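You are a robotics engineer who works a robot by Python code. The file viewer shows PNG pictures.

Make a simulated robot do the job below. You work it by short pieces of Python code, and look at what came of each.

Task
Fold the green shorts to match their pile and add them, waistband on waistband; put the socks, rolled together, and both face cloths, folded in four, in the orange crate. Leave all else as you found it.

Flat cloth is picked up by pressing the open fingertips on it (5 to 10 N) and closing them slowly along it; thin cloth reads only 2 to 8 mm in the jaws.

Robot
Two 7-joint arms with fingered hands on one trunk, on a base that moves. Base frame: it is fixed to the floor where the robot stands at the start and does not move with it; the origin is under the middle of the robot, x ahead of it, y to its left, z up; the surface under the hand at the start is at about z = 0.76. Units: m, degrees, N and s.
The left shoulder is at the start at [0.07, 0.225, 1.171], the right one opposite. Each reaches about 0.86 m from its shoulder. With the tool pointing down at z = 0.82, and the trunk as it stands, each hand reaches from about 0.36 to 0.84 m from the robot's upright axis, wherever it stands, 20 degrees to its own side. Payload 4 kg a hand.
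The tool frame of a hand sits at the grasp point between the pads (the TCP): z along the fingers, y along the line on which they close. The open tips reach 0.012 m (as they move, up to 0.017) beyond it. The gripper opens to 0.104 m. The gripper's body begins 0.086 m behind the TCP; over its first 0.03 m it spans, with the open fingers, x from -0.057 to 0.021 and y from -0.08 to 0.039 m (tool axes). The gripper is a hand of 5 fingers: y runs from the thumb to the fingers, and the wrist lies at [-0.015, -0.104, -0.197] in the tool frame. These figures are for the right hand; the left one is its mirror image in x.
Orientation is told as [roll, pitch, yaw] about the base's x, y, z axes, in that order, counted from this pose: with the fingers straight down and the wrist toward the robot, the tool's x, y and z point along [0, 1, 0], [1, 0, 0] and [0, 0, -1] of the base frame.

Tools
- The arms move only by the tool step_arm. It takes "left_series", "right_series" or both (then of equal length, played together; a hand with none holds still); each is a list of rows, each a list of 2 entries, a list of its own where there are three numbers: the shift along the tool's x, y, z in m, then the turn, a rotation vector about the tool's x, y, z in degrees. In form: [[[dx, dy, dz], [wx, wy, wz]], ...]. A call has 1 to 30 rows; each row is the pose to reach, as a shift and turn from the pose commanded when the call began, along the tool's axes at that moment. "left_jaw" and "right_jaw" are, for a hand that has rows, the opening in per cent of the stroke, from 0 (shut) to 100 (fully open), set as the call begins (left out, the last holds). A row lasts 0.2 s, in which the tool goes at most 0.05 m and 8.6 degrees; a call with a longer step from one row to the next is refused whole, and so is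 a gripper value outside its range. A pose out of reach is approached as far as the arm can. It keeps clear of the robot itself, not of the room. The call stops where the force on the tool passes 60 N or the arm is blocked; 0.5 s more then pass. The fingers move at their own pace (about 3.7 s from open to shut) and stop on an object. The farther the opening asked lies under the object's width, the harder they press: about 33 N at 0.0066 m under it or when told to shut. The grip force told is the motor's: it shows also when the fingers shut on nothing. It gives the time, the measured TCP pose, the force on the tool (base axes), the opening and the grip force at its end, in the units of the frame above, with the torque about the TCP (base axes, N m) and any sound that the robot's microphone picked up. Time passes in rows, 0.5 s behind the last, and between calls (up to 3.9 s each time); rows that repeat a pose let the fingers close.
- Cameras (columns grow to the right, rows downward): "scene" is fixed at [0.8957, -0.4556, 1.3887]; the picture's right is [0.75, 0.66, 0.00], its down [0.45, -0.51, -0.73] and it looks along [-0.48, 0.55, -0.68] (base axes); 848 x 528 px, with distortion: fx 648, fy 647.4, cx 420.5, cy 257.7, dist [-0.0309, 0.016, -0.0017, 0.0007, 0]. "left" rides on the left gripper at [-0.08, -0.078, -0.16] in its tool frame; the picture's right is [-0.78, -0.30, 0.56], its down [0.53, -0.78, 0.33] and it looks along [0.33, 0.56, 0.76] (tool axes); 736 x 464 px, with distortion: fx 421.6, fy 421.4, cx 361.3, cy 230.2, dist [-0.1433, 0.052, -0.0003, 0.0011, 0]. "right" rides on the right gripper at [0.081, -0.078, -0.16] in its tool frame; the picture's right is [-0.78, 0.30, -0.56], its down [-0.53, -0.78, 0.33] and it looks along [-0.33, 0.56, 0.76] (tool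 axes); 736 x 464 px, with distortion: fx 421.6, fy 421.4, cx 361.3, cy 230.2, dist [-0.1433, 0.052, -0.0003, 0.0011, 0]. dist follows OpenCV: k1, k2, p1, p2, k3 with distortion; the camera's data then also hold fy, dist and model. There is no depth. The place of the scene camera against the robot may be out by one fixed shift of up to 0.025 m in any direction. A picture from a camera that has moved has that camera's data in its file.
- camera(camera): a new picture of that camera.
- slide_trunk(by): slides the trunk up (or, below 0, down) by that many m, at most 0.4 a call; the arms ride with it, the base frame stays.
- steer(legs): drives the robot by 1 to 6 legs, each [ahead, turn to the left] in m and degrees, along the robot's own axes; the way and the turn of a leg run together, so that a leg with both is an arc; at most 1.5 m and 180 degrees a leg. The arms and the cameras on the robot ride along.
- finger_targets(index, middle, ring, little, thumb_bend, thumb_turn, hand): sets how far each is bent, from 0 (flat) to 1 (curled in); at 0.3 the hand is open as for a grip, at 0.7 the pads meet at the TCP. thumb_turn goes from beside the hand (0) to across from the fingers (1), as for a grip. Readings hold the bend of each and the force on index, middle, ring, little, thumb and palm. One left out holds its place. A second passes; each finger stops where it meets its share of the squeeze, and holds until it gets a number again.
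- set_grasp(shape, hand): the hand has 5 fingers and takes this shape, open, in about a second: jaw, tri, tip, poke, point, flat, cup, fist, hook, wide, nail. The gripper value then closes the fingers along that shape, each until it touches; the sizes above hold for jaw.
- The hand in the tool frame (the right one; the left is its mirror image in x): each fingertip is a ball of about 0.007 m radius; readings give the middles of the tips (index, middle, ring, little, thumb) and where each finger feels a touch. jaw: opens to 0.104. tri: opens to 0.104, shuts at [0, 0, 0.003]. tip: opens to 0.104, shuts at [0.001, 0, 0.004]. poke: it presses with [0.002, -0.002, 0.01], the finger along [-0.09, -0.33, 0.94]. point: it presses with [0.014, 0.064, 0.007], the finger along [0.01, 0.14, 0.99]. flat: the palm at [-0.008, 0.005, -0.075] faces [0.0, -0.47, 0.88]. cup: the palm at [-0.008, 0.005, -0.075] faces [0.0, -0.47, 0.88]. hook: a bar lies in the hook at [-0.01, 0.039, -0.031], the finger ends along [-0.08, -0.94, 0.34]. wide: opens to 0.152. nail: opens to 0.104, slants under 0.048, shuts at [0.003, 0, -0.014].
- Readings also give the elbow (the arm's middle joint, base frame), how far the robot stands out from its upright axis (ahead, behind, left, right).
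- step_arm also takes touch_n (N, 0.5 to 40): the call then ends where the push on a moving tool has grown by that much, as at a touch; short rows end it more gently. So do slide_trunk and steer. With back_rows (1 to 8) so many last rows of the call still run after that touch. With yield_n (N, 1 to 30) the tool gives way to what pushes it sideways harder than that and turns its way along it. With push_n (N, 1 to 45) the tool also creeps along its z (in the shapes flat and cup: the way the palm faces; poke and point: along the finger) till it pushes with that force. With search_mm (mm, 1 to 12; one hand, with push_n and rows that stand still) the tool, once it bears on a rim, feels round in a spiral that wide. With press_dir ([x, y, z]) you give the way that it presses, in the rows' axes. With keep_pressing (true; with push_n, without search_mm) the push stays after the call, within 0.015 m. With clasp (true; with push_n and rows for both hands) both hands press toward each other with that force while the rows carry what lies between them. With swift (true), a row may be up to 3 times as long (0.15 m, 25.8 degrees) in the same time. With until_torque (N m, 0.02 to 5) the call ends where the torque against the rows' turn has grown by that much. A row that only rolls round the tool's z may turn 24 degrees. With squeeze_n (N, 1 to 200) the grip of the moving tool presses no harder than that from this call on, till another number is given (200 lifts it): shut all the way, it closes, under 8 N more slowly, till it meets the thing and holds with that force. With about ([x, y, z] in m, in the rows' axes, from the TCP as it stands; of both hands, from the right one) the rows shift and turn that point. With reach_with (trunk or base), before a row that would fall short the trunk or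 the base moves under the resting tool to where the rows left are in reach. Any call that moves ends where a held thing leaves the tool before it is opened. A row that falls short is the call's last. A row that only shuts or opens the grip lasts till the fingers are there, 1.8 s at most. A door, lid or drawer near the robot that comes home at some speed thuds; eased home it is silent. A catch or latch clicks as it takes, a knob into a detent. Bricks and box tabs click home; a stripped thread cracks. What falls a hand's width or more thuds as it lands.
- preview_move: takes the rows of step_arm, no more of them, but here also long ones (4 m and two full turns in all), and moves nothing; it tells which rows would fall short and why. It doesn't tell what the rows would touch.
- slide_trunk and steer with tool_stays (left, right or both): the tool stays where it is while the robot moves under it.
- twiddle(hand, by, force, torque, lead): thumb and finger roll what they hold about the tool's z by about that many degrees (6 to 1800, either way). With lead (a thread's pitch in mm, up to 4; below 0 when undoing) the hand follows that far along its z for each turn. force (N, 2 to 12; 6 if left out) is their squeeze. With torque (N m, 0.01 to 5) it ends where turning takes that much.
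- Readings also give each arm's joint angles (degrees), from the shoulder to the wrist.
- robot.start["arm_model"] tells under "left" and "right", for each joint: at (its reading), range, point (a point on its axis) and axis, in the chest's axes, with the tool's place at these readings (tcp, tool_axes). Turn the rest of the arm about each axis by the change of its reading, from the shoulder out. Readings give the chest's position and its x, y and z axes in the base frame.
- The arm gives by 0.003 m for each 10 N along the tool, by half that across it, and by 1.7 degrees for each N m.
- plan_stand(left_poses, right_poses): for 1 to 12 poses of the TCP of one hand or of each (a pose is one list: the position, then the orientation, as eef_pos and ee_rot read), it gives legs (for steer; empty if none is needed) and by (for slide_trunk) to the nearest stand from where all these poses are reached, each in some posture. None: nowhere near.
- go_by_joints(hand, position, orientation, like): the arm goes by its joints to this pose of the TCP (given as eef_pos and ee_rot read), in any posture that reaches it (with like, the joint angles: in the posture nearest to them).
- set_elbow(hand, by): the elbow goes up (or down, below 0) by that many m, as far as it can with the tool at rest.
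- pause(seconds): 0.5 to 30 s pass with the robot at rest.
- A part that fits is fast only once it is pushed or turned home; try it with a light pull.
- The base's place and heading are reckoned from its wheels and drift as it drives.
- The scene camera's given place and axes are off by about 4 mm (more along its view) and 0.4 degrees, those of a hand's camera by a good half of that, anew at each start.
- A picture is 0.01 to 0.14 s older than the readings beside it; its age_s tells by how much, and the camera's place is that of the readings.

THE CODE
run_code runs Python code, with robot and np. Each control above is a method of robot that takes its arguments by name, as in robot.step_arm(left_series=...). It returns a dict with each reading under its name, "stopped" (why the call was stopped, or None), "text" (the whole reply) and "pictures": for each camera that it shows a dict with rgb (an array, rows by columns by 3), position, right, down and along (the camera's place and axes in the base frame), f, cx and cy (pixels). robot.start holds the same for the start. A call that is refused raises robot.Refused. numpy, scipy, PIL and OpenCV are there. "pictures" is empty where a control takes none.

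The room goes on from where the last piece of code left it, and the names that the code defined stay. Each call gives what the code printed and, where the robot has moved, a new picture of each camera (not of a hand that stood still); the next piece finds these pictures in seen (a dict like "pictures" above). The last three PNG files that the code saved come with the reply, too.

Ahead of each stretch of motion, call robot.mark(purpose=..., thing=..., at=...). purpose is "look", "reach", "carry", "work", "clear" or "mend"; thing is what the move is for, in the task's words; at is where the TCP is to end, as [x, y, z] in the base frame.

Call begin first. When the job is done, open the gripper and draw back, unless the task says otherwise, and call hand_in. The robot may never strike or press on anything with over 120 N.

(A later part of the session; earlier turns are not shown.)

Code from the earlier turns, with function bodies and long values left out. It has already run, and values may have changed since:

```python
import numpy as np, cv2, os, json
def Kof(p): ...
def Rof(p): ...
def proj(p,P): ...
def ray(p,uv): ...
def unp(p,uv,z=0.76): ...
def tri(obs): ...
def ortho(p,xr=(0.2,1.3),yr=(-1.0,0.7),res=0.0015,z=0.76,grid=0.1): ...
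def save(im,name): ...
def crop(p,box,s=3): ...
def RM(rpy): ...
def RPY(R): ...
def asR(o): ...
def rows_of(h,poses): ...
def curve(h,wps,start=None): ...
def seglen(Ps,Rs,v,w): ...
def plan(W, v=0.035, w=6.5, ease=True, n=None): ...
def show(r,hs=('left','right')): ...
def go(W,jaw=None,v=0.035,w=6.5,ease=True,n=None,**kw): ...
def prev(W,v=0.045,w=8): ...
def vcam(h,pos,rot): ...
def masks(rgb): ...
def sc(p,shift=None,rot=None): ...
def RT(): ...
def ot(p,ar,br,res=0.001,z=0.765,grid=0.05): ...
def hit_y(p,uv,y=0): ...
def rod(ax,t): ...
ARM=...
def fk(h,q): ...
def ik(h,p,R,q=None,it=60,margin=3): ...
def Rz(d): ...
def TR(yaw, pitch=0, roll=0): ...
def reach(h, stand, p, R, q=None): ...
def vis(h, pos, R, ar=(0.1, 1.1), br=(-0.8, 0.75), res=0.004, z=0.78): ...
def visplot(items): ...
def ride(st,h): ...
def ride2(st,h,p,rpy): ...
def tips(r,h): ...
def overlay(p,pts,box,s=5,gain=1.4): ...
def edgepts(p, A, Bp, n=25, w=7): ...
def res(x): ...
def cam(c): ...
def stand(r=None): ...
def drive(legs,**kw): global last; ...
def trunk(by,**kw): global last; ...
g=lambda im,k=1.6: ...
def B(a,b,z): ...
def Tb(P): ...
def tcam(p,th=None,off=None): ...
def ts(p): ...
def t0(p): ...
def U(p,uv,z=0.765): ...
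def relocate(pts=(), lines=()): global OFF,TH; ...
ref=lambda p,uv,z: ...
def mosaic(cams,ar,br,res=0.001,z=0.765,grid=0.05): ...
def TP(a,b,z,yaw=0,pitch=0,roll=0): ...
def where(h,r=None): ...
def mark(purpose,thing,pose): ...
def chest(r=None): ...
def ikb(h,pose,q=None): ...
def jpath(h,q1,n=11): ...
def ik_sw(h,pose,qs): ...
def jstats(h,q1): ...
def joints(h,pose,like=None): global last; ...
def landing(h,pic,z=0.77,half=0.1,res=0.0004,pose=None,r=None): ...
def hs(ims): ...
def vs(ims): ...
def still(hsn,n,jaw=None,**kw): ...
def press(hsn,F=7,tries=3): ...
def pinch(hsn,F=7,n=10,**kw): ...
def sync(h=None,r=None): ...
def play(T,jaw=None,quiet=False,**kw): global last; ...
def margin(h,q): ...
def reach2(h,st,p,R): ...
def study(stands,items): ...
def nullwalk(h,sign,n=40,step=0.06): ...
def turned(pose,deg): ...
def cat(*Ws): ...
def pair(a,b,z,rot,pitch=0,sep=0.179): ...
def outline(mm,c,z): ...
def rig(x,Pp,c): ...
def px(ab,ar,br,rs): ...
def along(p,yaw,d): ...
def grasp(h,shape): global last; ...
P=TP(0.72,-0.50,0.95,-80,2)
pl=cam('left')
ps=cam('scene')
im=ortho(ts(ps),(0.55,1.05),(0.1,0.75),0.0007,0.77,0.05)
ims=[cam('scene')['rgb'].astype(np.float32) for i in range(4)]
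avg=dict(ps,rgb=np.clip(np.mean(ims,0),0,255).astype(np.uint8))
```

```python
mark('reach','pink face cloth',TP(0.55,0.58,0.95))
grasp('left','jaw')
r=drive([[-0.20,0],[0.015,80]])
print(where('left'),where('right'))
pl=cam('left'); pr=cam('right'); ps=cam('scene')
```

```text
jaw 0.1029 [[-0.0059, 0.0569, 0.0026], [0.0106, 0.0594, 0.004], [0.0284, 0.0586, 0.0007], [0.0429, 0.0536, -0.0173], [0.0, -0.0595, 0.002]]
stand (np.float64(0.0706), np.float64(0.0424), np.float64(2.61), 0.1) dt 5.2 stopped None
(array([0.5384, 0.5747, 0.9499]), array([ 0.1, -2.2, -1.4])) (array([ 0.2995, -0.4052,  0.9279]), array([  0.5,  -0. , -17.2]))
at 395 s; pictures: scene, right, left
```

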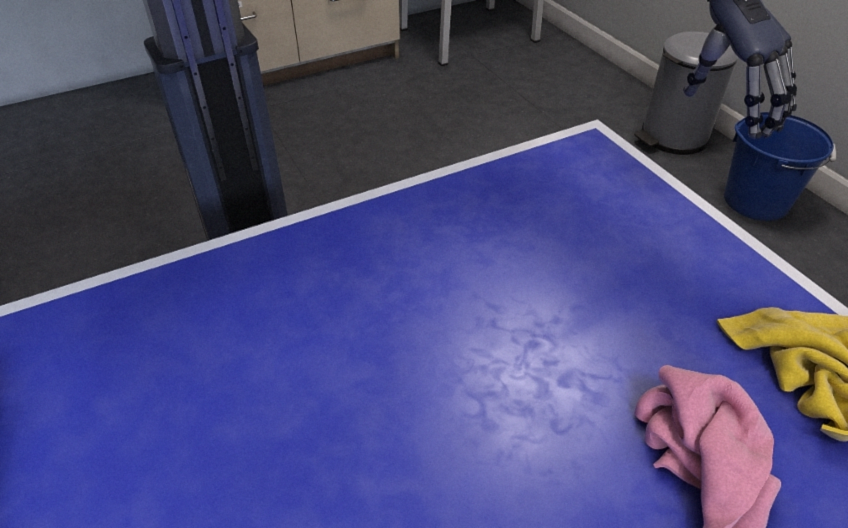

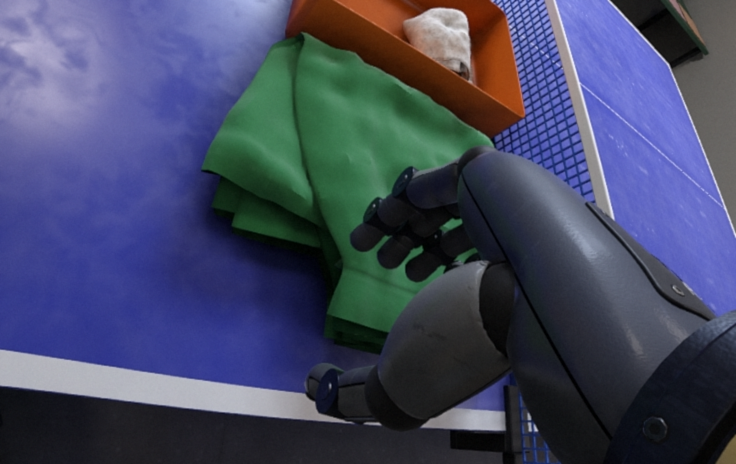

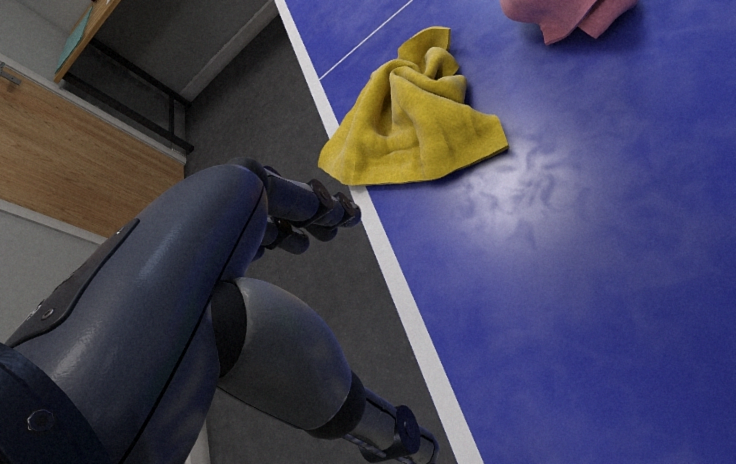

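```python
save(crop(pl,(300,0,660,200),3),'l')
save(ot(pl,(0.55,1.1),(0.2,0.75),0.0007,0.763),'o')
```

```text
at 395 s; pictures: l.png, o.png
```

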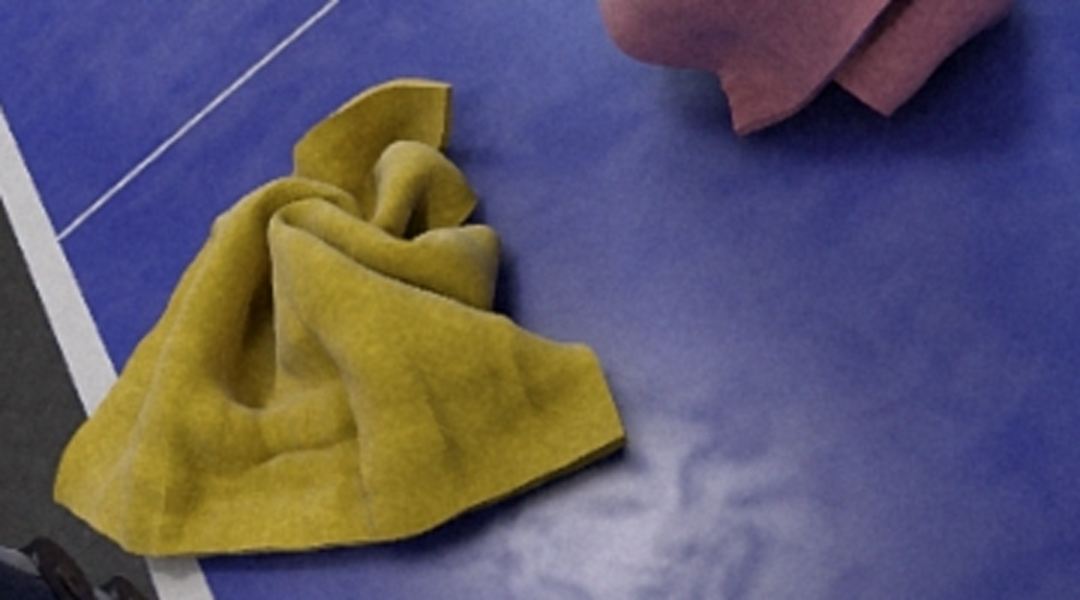

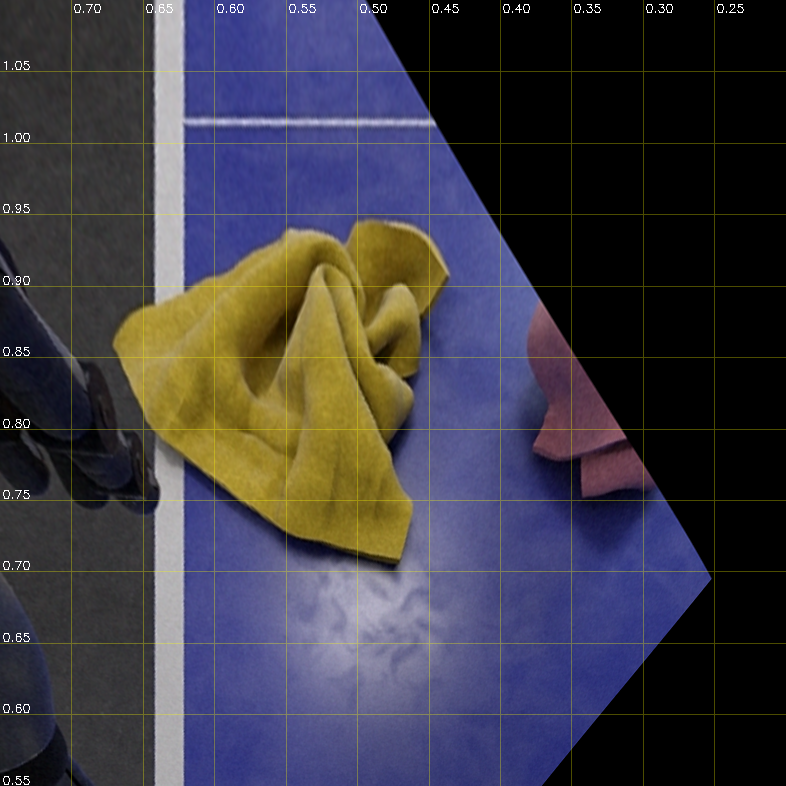

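```python
e1=edgepts(pl,(368,188),(480,455)); e2=edgepts(pl,(280,5),(332,108))
e3=edgepts(pr,(5,350),(290,385))
for p,e in ((pl,e1),(pl,e2),(pr,e3)):
    X=U(p,e,0.76); print(X[[0,12,-1],:2].round(4).tolist())
print(ARM['right']['lim']*180/np.pi)
for pose in [TP(0.55,0.0,0.95,20),TP(0.58,0.08,0.93,30),TP(0.55,-0.1,0.97,10)]:
    for seed in ([50,45,-40,105,45,-90,40],[60,70,-70,100,80,-40,10],[40,70,-50,90,80,-40,-10]):
        q,e=ik_sw('right',pose,seed); print(q.round(0),round(e,4),jstats('right',q))
```

```text
[[0.7764, 0.6225], [0.6002, 0.6226], [0.4791, 0.6229]]
[[1.3398, 0.6434], [1.0974, 0.6227], [0.9407, 0.6224]]
[[0.2732, -0.2558], [0.2729, -0.3421], [0.2728, -0.4519]]
[[ -66.  170.]
 [ -23.  147.]
 [-147.  147.]
 [   2.  144.]
 [-164.  164.]
 [-115.  115.]
 [-172.  172.]]
[ 39.  31. -57. 120.  25. -86.  48.] 0.0 (np.float64(0.112), np.float64(0.904), np.float64(-0.405))
[ 58.  38. -78. 120.  31. -77.  63.] 0.0 (np.float64(0.106), np.float64(0.898), np.float64(-0.405))
[ 43.  34. -62. 120.  27. -84.  52.] 0.0 (np.float64(0.112), np.float64(0.902), np.float64(-0.405))
[ 44.  20. -61. 105.  26. -78.  39.] 0.0 (np.float64(0.144), np.float64(0.88), np.float64(-0.406))
[ 60.  25. -80. 105.  34. -70.  54.] 0.0 (np.float64(0.137), np.float64(0.874), np.float64(-0.405))
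[ 47.  21. -65. 105.  28. -76.  42.] 0.0 (np.float64(0.143), np.float64(0.878), np.float64(-0.405))
[ 35.  46. -47. 127.  30. -86.  51.] 0.0 (np.float64(0.089), np.float64(0.926), np.float64(-0.405))
[ 58.  54. -75. 127.  35. -76.  67.] 0.0 (np.float64(0.081), np.float64(0.919), np.float64(-0.405))
[ 42.  49. -56. 127.  32. -82.  57.] 0.0 (np.float64(0.087), np.float64(0.925), np.float64(-0.405))
at 395 s; pictures: none, as the robot has not moved
```

```python
relocate(lines=[(pl,e1,1,0.6205),(pl,e2[10:],1,0.6205),(pr,e3,0,0.273)])
for pose in [TP(0.62,0.08,0.97,25),TP(0.64,0.12,0.96,30)]:
    q,e=ik_sw('right',pose,[58,54,-75,127,35,-76,67]); print(q.round(0),round(e,4),jstats('right',q))
jpath('right',q)
```

```text
TH -19.53 OFF [-0.0141 -0.009   0.    ] res mm [-0.2  0.3 -0.2 -0.  -0.2 -0.1  0.1  0.2  0.  -0.2 -0.1  0.  -0.2 -0.1  0.2  0.1 -0.1 -0.1 -0.   0.  -0.1  0.1 -0.  -0.   0.  -0.2 -0.2  0.2  0.2
  0.1  0.1 -0.3  0.  -0.   0.4 -0.1 -0.1  0.2  0.2 -0.2  0.2  0.2  0.2  0.1  0.   0.1  0.2  0.1  0.   0.1  0.  -0.1 -0.  -0.  -0.2 -0.2 -0.2 -0.1
 -0.1 -0.   0.  -0.1 -0.1 -0.1 -0.1]
[ 65.  22. -78. 100.  38. -73.  54.] 0.0 (np.float64(0.153), np.float64(0.888), np.float64(-0.408))
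[ 66.  16. -79.  90.  41. -68.  48.] 0.0 (np.float64(0.173), np.float64(0.876), np.float64(-0.409))
[ 0.3   -0.408  0.928] [  0.  -0. -17.] [ 0.004 -0.462  1.361]
[ 0.352 -0.408  0.909] [ -2.  -1. -12.] [ 0.053 -0.49   1.33 ]
[ 0.41  -0.395  0.893] [-4. -2. -6.] [ 0.107 -0.506  1.298]
[ 0.469 -0.367  0.882] [-6. -3. -2.] [ 0.163 -0.51   1.266]
[ 0.526 -0.326  0.876] [-7. -4.  3.] [ 0.219 -0.501  1.236]
[ 0.577 -0.272  0.876] [-7. -5.  7.] [ 0.273 -0.48   1.21 ]
[ 0.619 -0.206  0.882] [-7. -5. 11.] [ 0.324 -0.448  1.186]
[ 0.648 -0.131  0.894] [-6. -5. 15.] [ 0.368 -0.406  1.168]
[ 0.662 -0.049  0.911] [-5. -4. 19.] [ 0.405 -0.355  1.155]
[0.66  0.035 0.933] [-3. -2. 24.] [ 0.433 -0.298  1.147]
[0.64 0.12 0.96] [-0.  0. 30.] [ 0.451 -0.237  1.144]
at 395 s; pictures: none, as the robot has not moved
```

```python
P=TP(0.60,0.10,1.0,40)
q,e=ik_sw('right',P,[58,54,-75,127,35,-76,67]); st=jstats('right',q); print(q.round(0),e,st)
if st[0]<0.19 and st[1]>0.885:
    mark('reach','pink face cloth',P)
    joints('right',P,q)
    pr=cam('right')
    save(ot(pr,(0.6,1.05),(0.12,0.62),0.0006,0.775),'o')
```

```text
[ 69.  23. -77. 102.  48. -69.  41.] 1.7023522805394947e-16 (np.float64(0.157), np.float64(0.894), np.float64(-0.408))
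right pos [ 0.6148 -0.1025  1.0003] rot [-0.3, 0.1, 20.3] F [-0.3, -1.7, 0.2] gap 0.0567 gf 0.1 ff [0.0, 0.0, 0.0, 0.1, 0.1, 0.0]
t 398.6 stopped None
[69.6, 22.9, -78.1, 102.0, 48.3, -68.8, 41.8]
at 399 s; pictures: scene, right, o.png
```

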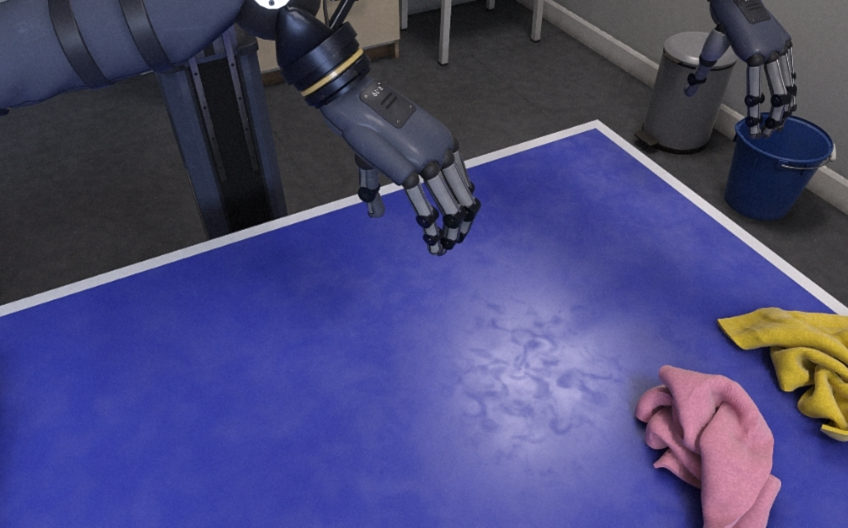

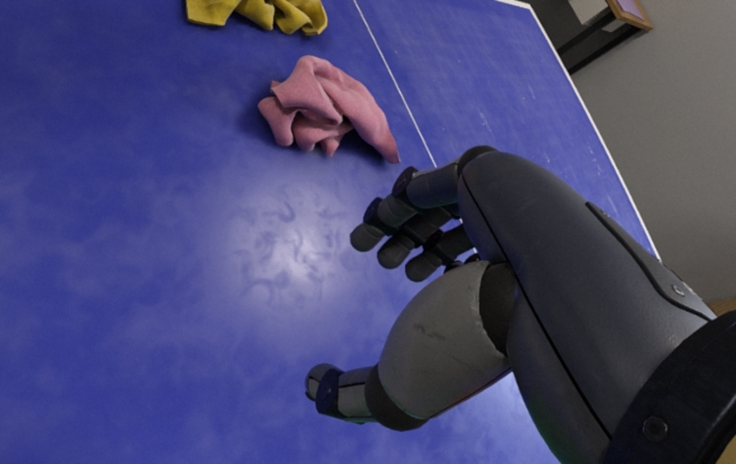

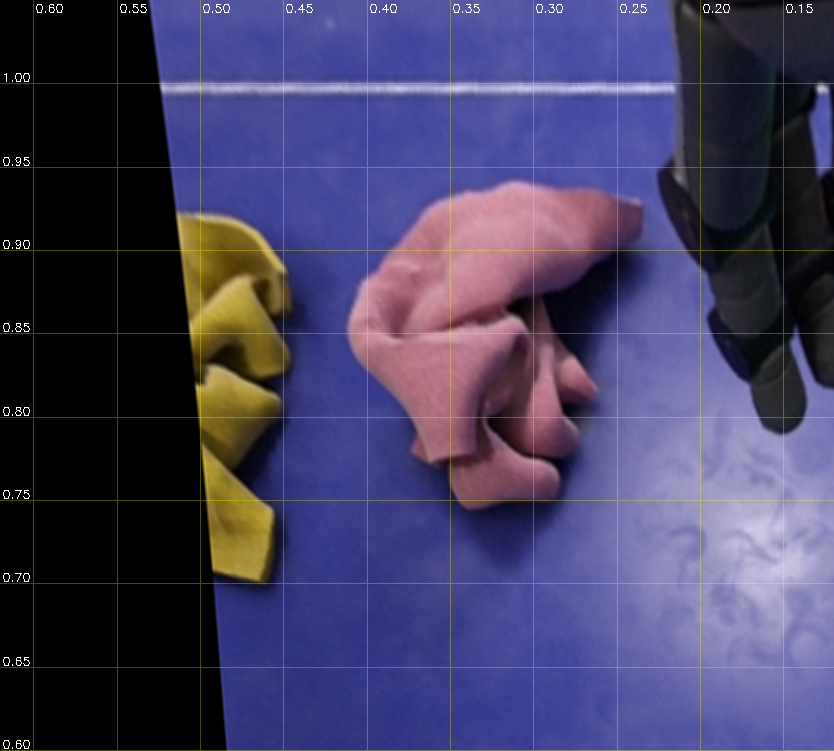

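```python
def avgcam(c,n=4):
    L_=[cam(c) for i in range(n)]
    return dict(L_[-1],rgb=np.clip(np.mean([p['rgb'].astype(np.float32) for p in L_],0),0,255).astype(np.uint8))
pr=avgcam('right'); pl=avgcam('left'); ps=avgcam('scene')
save(crop(pr,(240,40,420,180),6),'r')
save(g(crop(pl,(480,0,660,70),6),0.7) if True else 0,'l')
```

```text
at 399 s; pictures: r.png, l.png
```

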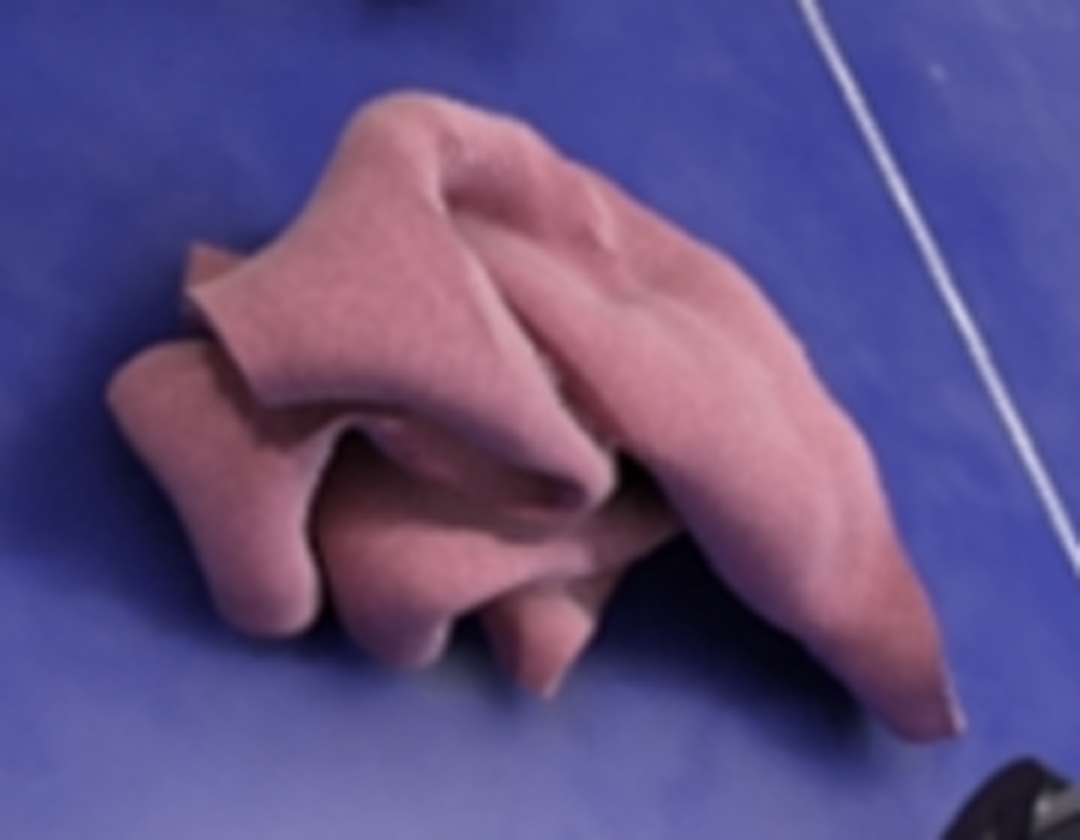

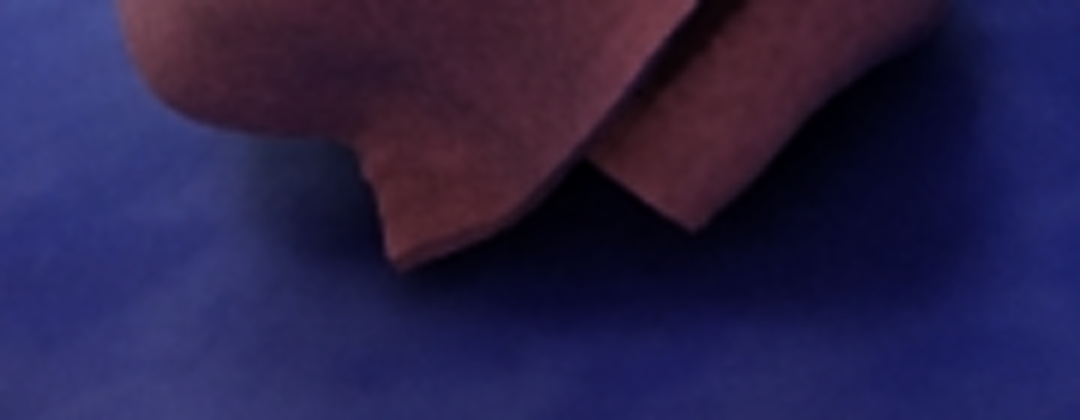

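```python
L_=tcam(pl); R_=tcam(pr); S_=ts(ps)
def cr(box0,s,uv): return (box0[0]+(uv[0]+0.5)/s-0.5, box0[1]+(uv[1]+0.5)/s-0.5)
print('C1',tri([(L_,cr((480,0),6,(398,268))),(R_,cr((240,40),6,(195,243)))]))
print('C2',tri([(L_,cr((480,0),6,(695,232))),(R_,cr((240,40),6,(112,385)))]))
print('top flap',tri([(S_,cr((620,290),4,(170,305))),(R_,cr((240,40),6,(190,292)))]),tri([(S_,cr((620,290),4,(160,340))),(R_,cr((240,40),6,(262,402)))]))
print('C3',tri([(S_,cr((620,290),4,(137,705))),(R_,cr((240,40),6,(550,697)))]))
print('top',tri([(S_,cr((620,290),4,(310,655))),(R_,cr((240,40),6,(600,495)))]))
print('C4',U(pr,cr((240,40),6,(962,728)),0.765))
print('farflap',unp(S_,cr((620,290),4,(640,765)),0.765))
```

```text
C1 (array([0.7818, 0.3767, 0.769 ]), [0.0017, 0.0017])
C2 (array([0.7475, 0.3435, 0.7711]), [0.0019, 0.0019])
top flap (array([0.7448, 0.3344, 0.811 ]), [0.0037, 0.0037]) (array([0.7532, 0.3173, 0.8105]), [0.002, 0.002])
C3 (array([0.8205, 0.2637, 0.7714]), [0.0005, 0.0005])
top (array([0.8368, 0.2978, 0.7935]), [0.001, 0.001])
C4 [[0.9404 0.2394 0.765 ]]
farflap [[0.8908 0.3698 0.765 ]]
at 399 s; pictures: none, as the robot has not moved
```

```python
P=TP(0.745,0.40,0.875,-25,0)
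print(ikb('left',P), ikb('left',TP(0.785,0.372,0.775,-25,3)), ikb('left',TP(0.785,0.372,0.775,25,3)))
mark('reach','pink face cloth',TP(0.785,0.372,0.775))
r=go({'left':[P]},jaw={'left':45},v=0.035)
pl=avgcam('left',3)
save(crop(pl,(300,40,640,300),3),'l')
```

```text
(array([ 55.1,  37.7, -55.2,  52.2,  77.5, -48. , -26.5]), np.float64(0.0), array([0.351, 0.469, 1.123])) (array([ 62.5,   8.9, -49.4,   5. , 103.6, -38.5, -76.2]), np.float64(0.1049), array([0.426, 0.32 , 1.129])) (array([ 52.1,  16.5, -54.3,  31.8,  19.3, -40.1,  52.3]), np.float64(0.0), array([0.387, 0.36 , 1.081]))
left [0.7457 0.3999 0.8749] [ -0.3   0.2 -25. ] F [0.0, 0.7, 0.5] gap 0.0459 q [55.4, 37.5, -55.5, 51.7, 77.9, -48.1, -26.6]
t 401.1 stopped None
at 401 s; pictures: scene, left, l.png
```

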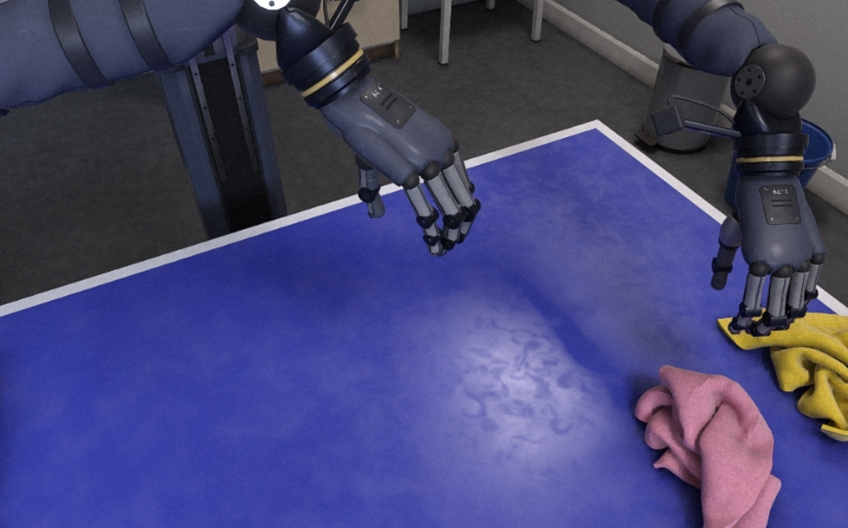

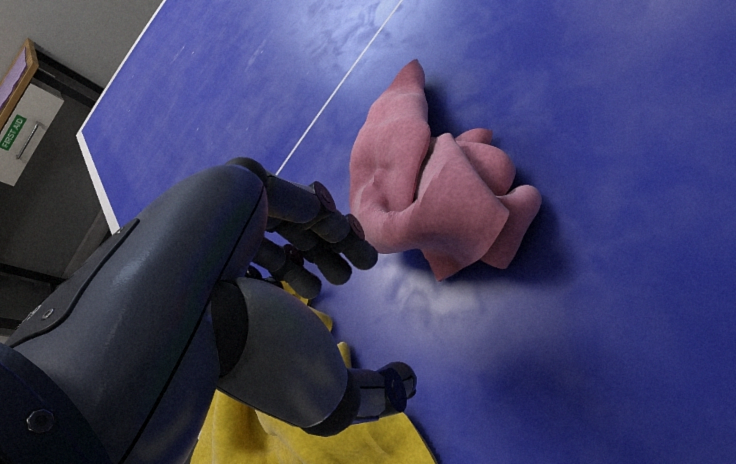

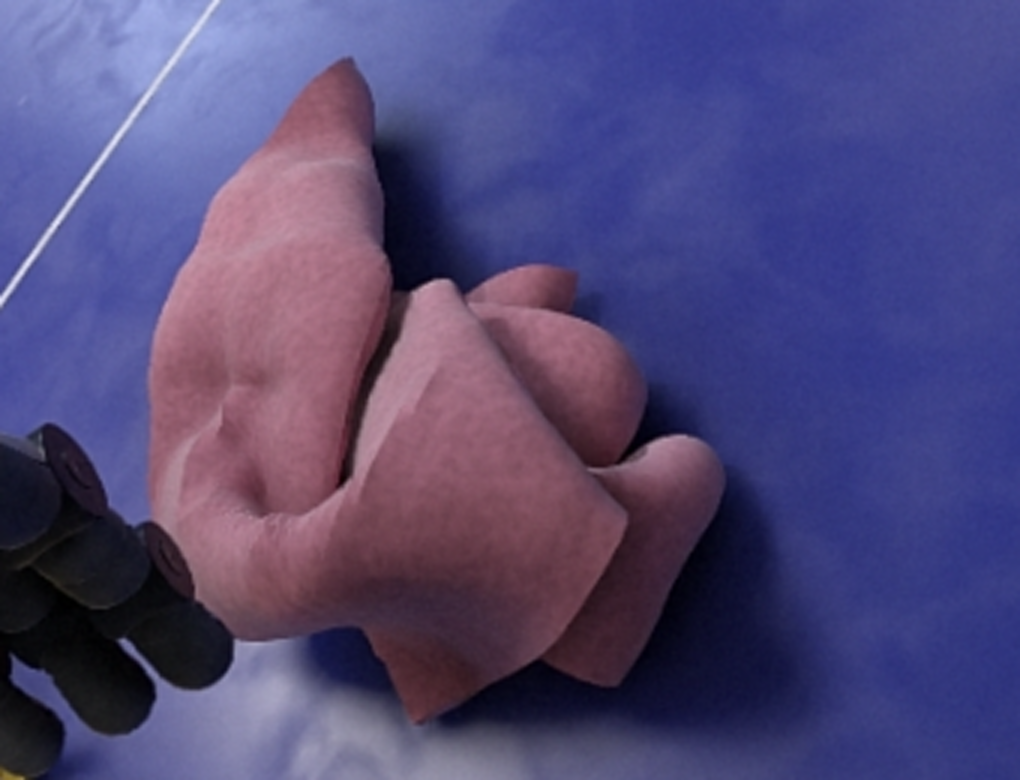

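```python
L2=tcam(pl)
f2=lambda uv: cr((300,40),3,uv); fr=lambda uv: cr((240,40),6,uv); f1=lambda uv: cr((480,0),6,uv)
print('C1',tri([(L2,f2((417,723))),(L_,f1((398,268))),(R_,fr((195,243)))]))
print('C1 LL',tri([(L2,f2((417,723))),(L_,f1((398,268)))]))
print('kink2',tri([(L2,f2((627,517))),(R_,fr((262,402)))]))
print('kink1',tri([(L2,f2((560,640))),(R_,fr((190,292)))]),tri([(L2,f2((627,517))),(R_,fr((190,292)))]))
print('e1 base',tri([(L2,f2((365,630))),(L_,f1((358,145)))]))
print('e2 a',tri([(L2,f2((490,683))),(L_,f1((490,228)))]))
print('C2',tri([(L2,f2((615,686))),(L_,f1((695,232)))]))
print('C4',tri([(L2,f2((350,58))),(R_,fr((962,728)))]))
print('C3',tri([(L2,f2((577,272))),(R_,fr((550,697)))]))
print('top',tri([(L2,f2((440,283))),(R_,fr((600,495)))]))
print('summit',tri([(L2,f2((240,600))),(R_,fr((400,110)))]))
save(ot(pl,(0.70,0.90),(0.25,0.45),0.00025,0.769,) ,'o')
```

```text
C1 (array([0.7814, 0.3771, 0.7691]), [0.0009, 0.0015, 0.002])
C1 LL (array([0.7802, 0.3772, 0.769 ]), [0.0007, 0.0007])
kink2 (array([0.753 , 0.3176, 0.8062]), [0.0021, 0.0021])
kink1 (array([0.7509, 0.3446, 0.8022]), [0.0019, 0.0019]) (array([0.7343, 0.3246, 0.833 ]), [0.0035, 0.0035])
e1 base (array([0.804 , 0.3673, 0.7741]), [0.0002, 0.0002])
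e2 a (array([0.773 , 0.3613, 0.7688]), [0.0015, 0.0015])
C2 (array([0.7459, 0.3443, 0.7709]), [0.0009, 0.0009])
C4 (array([0.9199, 0.2339, 0.7815]), [0.0011, 0.0011])
C3 (array([0.8191, 0.2635, 0.7703]), [0.0015, 0.0015])
top (array([0.8253, 0.2913, 0.8038]), [0.0008, 0.0008])
summit (array([0.8111, 0.3776, 0.813 ]), [0.0003, 0.0003])
at 401 s; pictures: o.png
```

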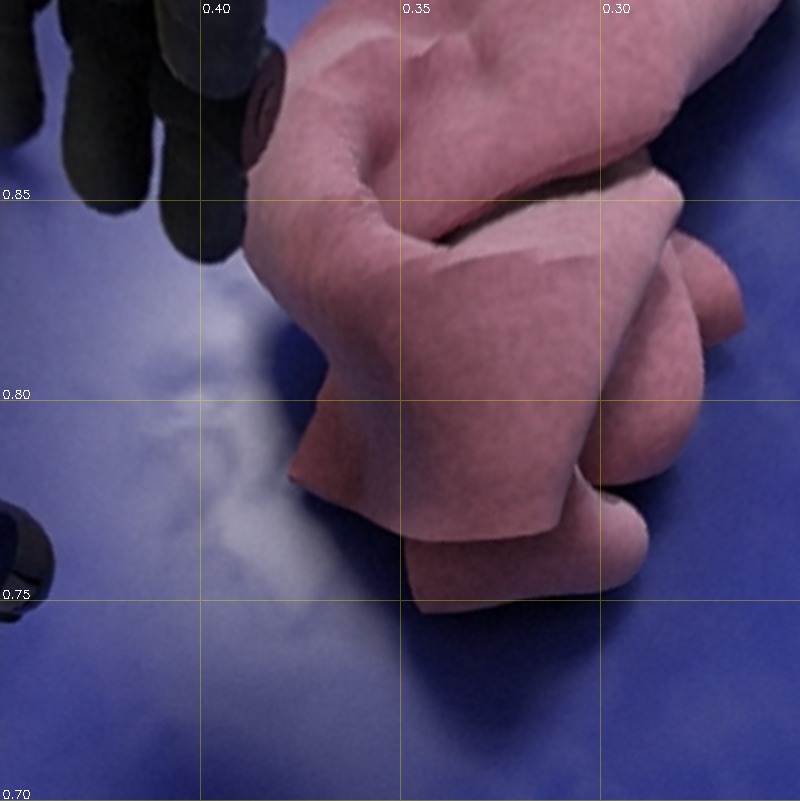

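```python
items=[('left',(0.780,0.378,0.775),TR(-45,3)),('left',(0.70,0.28,1.17),TR(-10,45)),('left',(0.47,0.28,0.79),TR(-10,0)),('right',(0.47,0.03,0.79),TR(10,0)),('right',(0.77,0.03,0.79),TR(10,0)),('right',(0.83,-0.48,0.80),TR(-20,0)),('right',(0.72,0.48,0.775),TR(30,3))]
items=[(h,np.array(p),R) for h,p,R in items]
study([(0.07,0.04,2.6,-0.1),(0.12,0.043,2.6,0.015),(0.13,0.043,2.6,0.015),(0.13,0.043,2.6,-0.03),(0.14,0.05,35,0.0),(0.14,0.05,45,-0.05)],items)
```

```text
(0.07, 0.04, 2.6, -0.1)  l: ok33 l: ok35 l: ok 4 r: ok10 r: ok36 r: X  2 r: X209
(0.12, 0.043, 2.6, 0.015)  l: ok43 l: ok17 l: ok 8 r: ok16 r: ok39 r: ok31 r: X197
(0.13, 0.043, 2.6, 0.015)  l: ok47 l: ok15 l: ok 7 r: ok14 r: ok40 r: ok37 r: X189
(0.13, 0.043, 2.6, -0.03)  l: ok54 l: ok17 l: X 10 r: ok 9 r: ok41 r: ok44 r: X198
(0.14, 0.05, 35, 0.0)  l: X 61 l: ok40 l: ok24 r: X 38 r: ok34 r: ok47 r: ok16
(0.14, 0.05, 45, -0.05)  l: X 63 l: ok27 l: ok27 r: X 86 r: ok23 r: ok34 r: ok37
at 401 s; pictures: none, as the robot has not moved
```

```python
study([(0.135,0.043,2.6,0.1)],items)
mark('reach','pink face cloth',TP(0.780,0.378,0.775))
r=drive([[0.065,0]],tool_stays='both')
print(where('left'),where('right'))
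P1=TP(0.764,0.392,0.83,-40,3); P2=TP(0.768,0.389,0.790,-45,3)
print(ikb('left',P2), ikb('left',TP(0.780,0.378,0.772,-45,3)))
r=go({'left':[P1,P2]},jaw={'left':33},v=0.02)
pl=avgcam('left',2)
save(landing('left',pl,0.769,0.07,0.0002),'o')
```

```text
(0.135, 0.043, 2.6, 0.1)  l: ok26 l: ok14 l: ok20 r: ok27 r: ok36 r: X  2 r: X179
stand (np.float64(0.1375), np.float64(0.0469), np.float64(2.93), 0.1) dt 2.1 stopped None
(array([0.7473, 0.4015, 0.8748]), array([ -0.1,   0. , -24.8])) (array([0.602 , 0.1016, 0.9998]), array([-0.3,  0. , 39.9]))
(array([ 49.5,  34.6, -57.8,  40.9, 102.7, -47.1, -67.6]), np.float64(0.0), array([0.41 , 0.457, 1.096])) (array([ 51.3,  28.3, -57.2,  30. , 104.5, -47.4, -74.1]), np.float64(0.0), array([0.43 , 0.426, 1.092]))
left [0.7684 0.3883 0.7897] [ -0.3  -2.9 -44.9] F [1.6, 0.4, 1.5] gap 0.0343 q [47.3, 33.2, -50.2, 40.9, 96.0, -49.6, -66.8]
t 404.8 stopped None
at 405 s; pictures: scene, right, left, o.png
```

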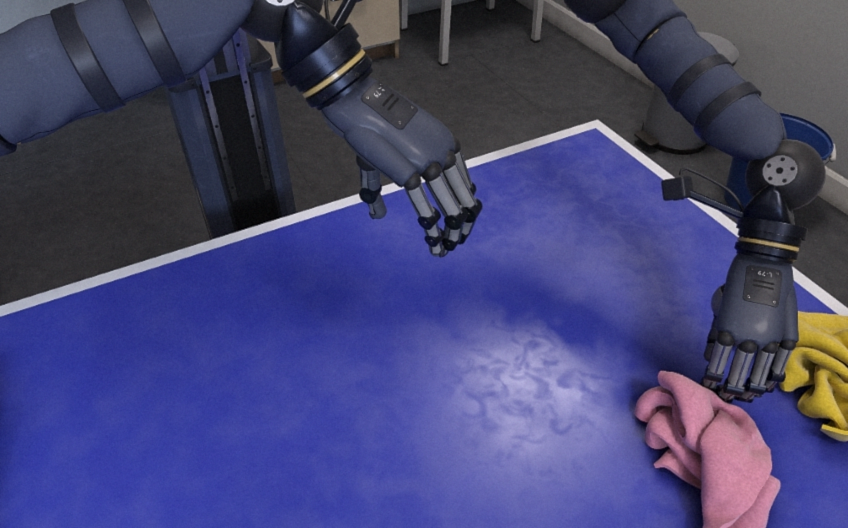

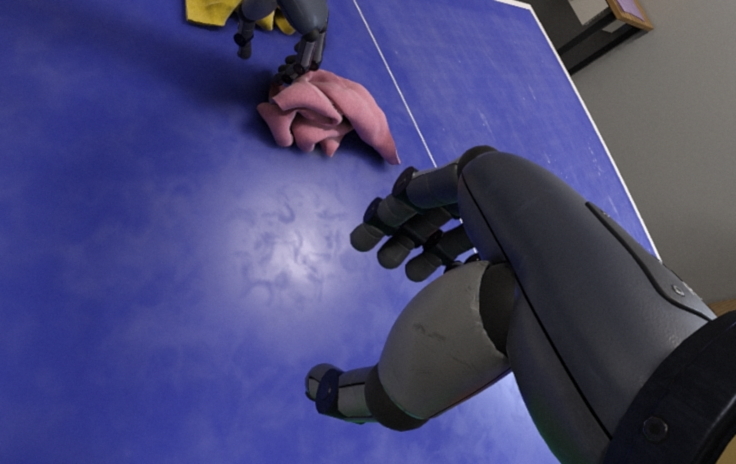

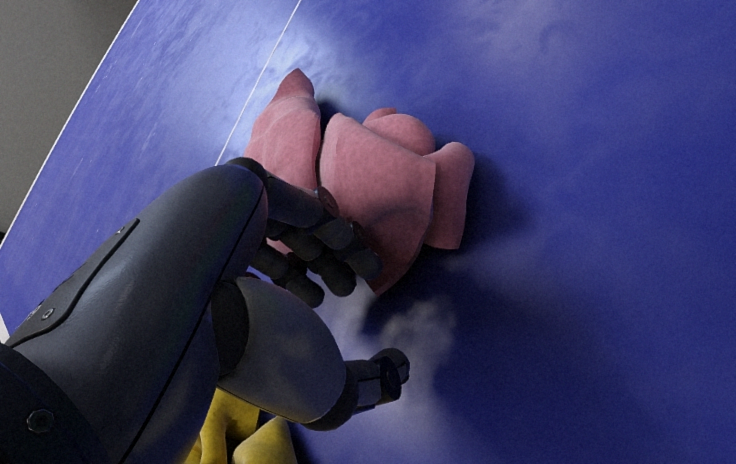

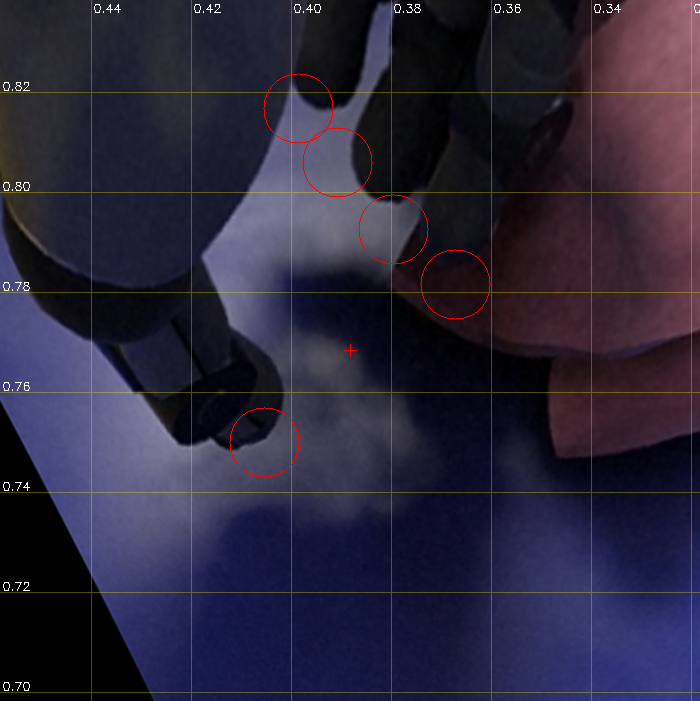

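```python
r=go({'left':[TP(0.781,0.373,0.786,-45,3),TP(0.784,0.370,0.776,-45,3)]},v=0.008,ease=False)
press(['left'],6)
pl=avgcam('left',2)
save(g(crop(pl,(290,170,510,420),4),0.7),'o')
```

```text
left [0.784  0.3706 0.776 ] [  0.3  -3.2 -45.3] F [-1.0, 1.6, 2.1] gap 0.0343 q [49.6, 27.3, -49.3, 31.8, 96.0, -48.9, -71.9]
t 406.0 stopped None
press [6.9] [0.7735]
at 408 s; pictures: scene, left, o.png
```

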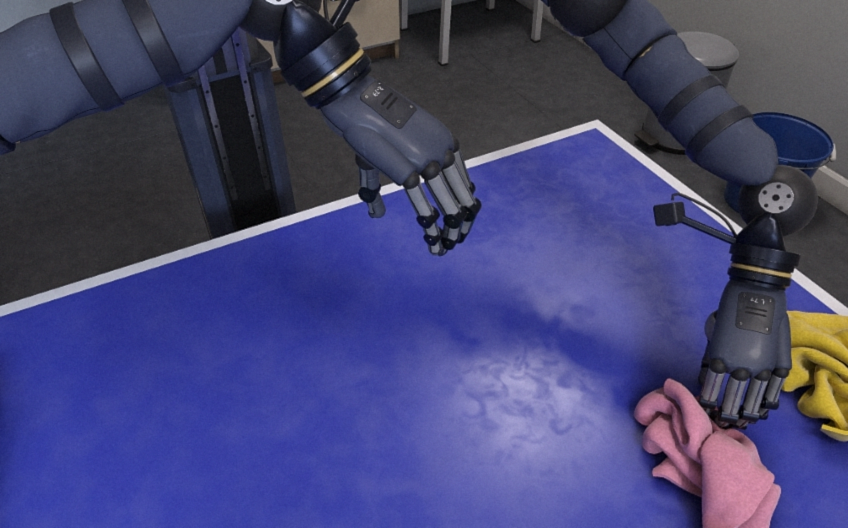

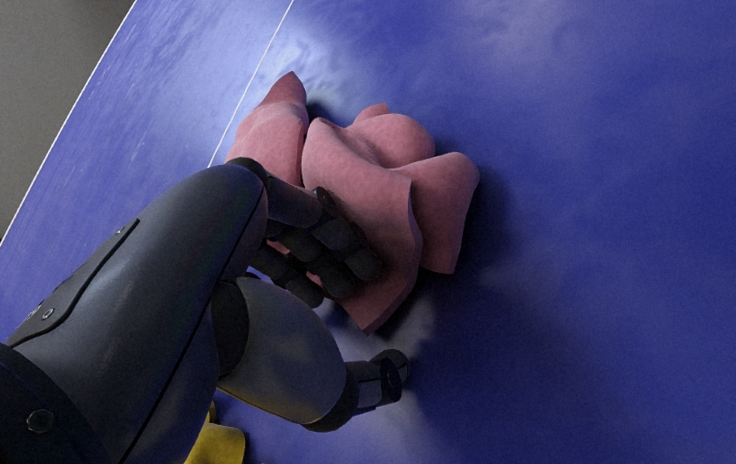

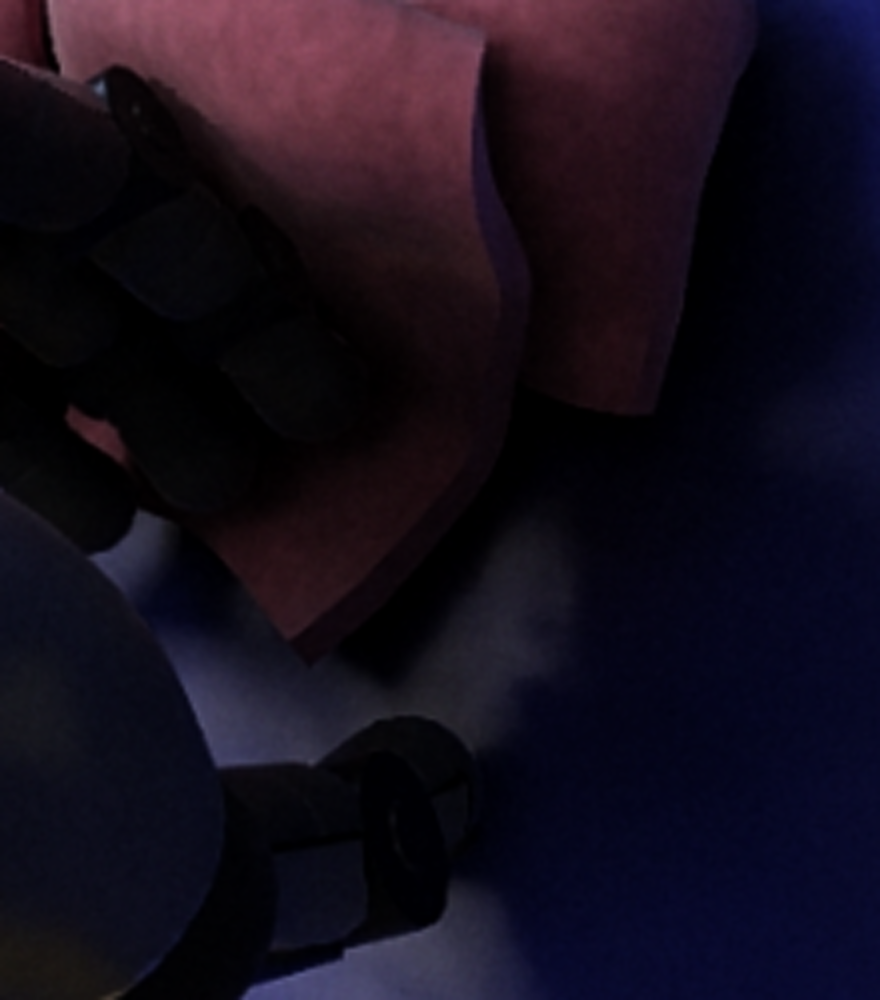

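```python
mark('work','pink face cloth',TP(0.77,0.36,0.84))
pinch(['left'],6,8)
r=go({'left':[TP(0.775,0.368,0.835,-43,5)]},v=0.015)
print(r['left_finger forces'],r['left_finger_force'])
pl=avgcam('left',2)
save(g(crop(pl,(290,170,510,420),4),1.4),'o')
```

```text
left [0.7852 0.3692 0.7739] [  0.3  -3.5 -45.3] F [0.6, 0.7, 5.5] gap 0.0 q [49.8, 26.3, -48.6, 29.9, 96.3, -49.0, -73.5]
t 411.3 stopped None
left (array([0.7852, 0.3692, 0.7739]), array([  0.3,  -3.5, -45.3])) [[-0.0061, 0.0049, 0.0055], [0.0094, 0.0008, 0.0045], [0.0278, -0.0012, 0.0], [0.0428, 0.0023, -0.012], [-0.0007, -0.0082, 0.0031]]
left [0.7738 0.3687 0.8337] [ -0.2  -4.6 -42.9] F [0.6, 1.7, -0.4] gap 0.0 q [46.8, 37.7, -50.3, 54.2, 90.7, -48.4, -53.2]
t 413.1 stopped None
[0.0, 0.0, 0.1, 0.0, 0.0, 0.0] 33.0
at 413 s; pictures: scene, left, o.png
```

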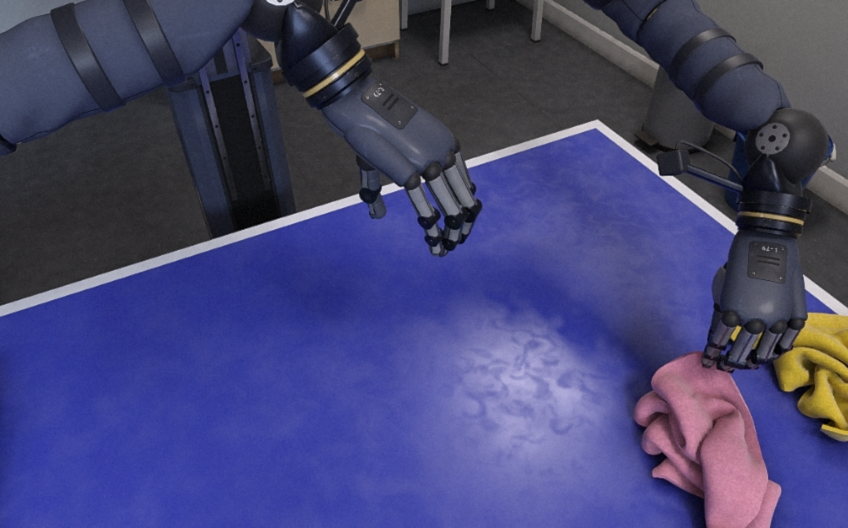

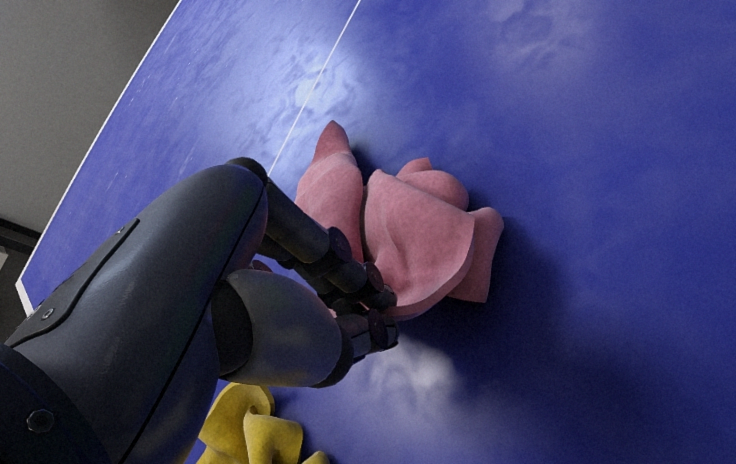

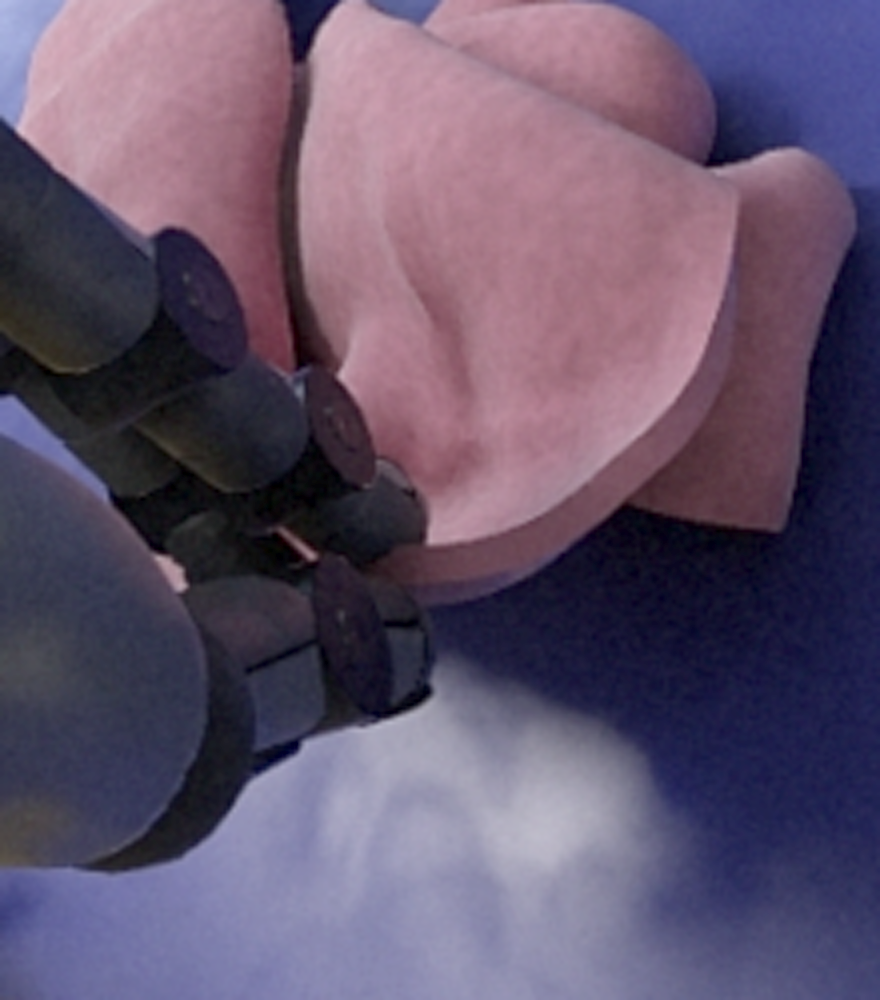

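```python
W=[TP(0.765,0.35,1.0,-30,18),TP(0.72,0.32,1.20,-15,42)]
print([ikb('left',w) for w in W]); print(proj(ts(ps),np.array([[0.72,0.32,z] for z in (1.2,1.1,1.0,0.9,0.8)])).round(0)); print(proj(tcam(cam('right')),np.array([[0.72,0.32,z] for z in (1.2,1.1,1.0,0.9,0.8)])).round(0))
mark('work','pink face cloth',W[-1])
r=go({'left':W},v=0.035)
pl=cam('left'); pr=cam('right'); ps=cam('scene')
```

```text
[(array([ 50.3,  56.9, -53.8,  89.9,  78.8, -36.8, -11.2]), np.float64(0.0), array([0.342, 0.549, 1.156])), (array([ 44.2,  66.6, -34.7, 122.5,  36.2, -40.8,  43.7]), np.float64(0.0), array([0.294, 0.577, 1.18 ]))]
[[767.   2.]
 [722. 127.]
 [687. 223.]
 [660. 298.]
 [637. 359.]]
[[-10000. -10000.]
 [   452.   -175.]
 [   354.    -36.]
 [   292.     51.]
 [   251.    111.]]
left [0.7202 0.3191 1.2003] [ -0.1 -42.  -15.1] F [0.3, 3.4, -1.9] gap 0.0 q [39.7, 63.4, -28.3, 122.5, 37.9, -43.2, 38.9]
t 416.2 stopped None
at 418 s; pictures: scene, left
```

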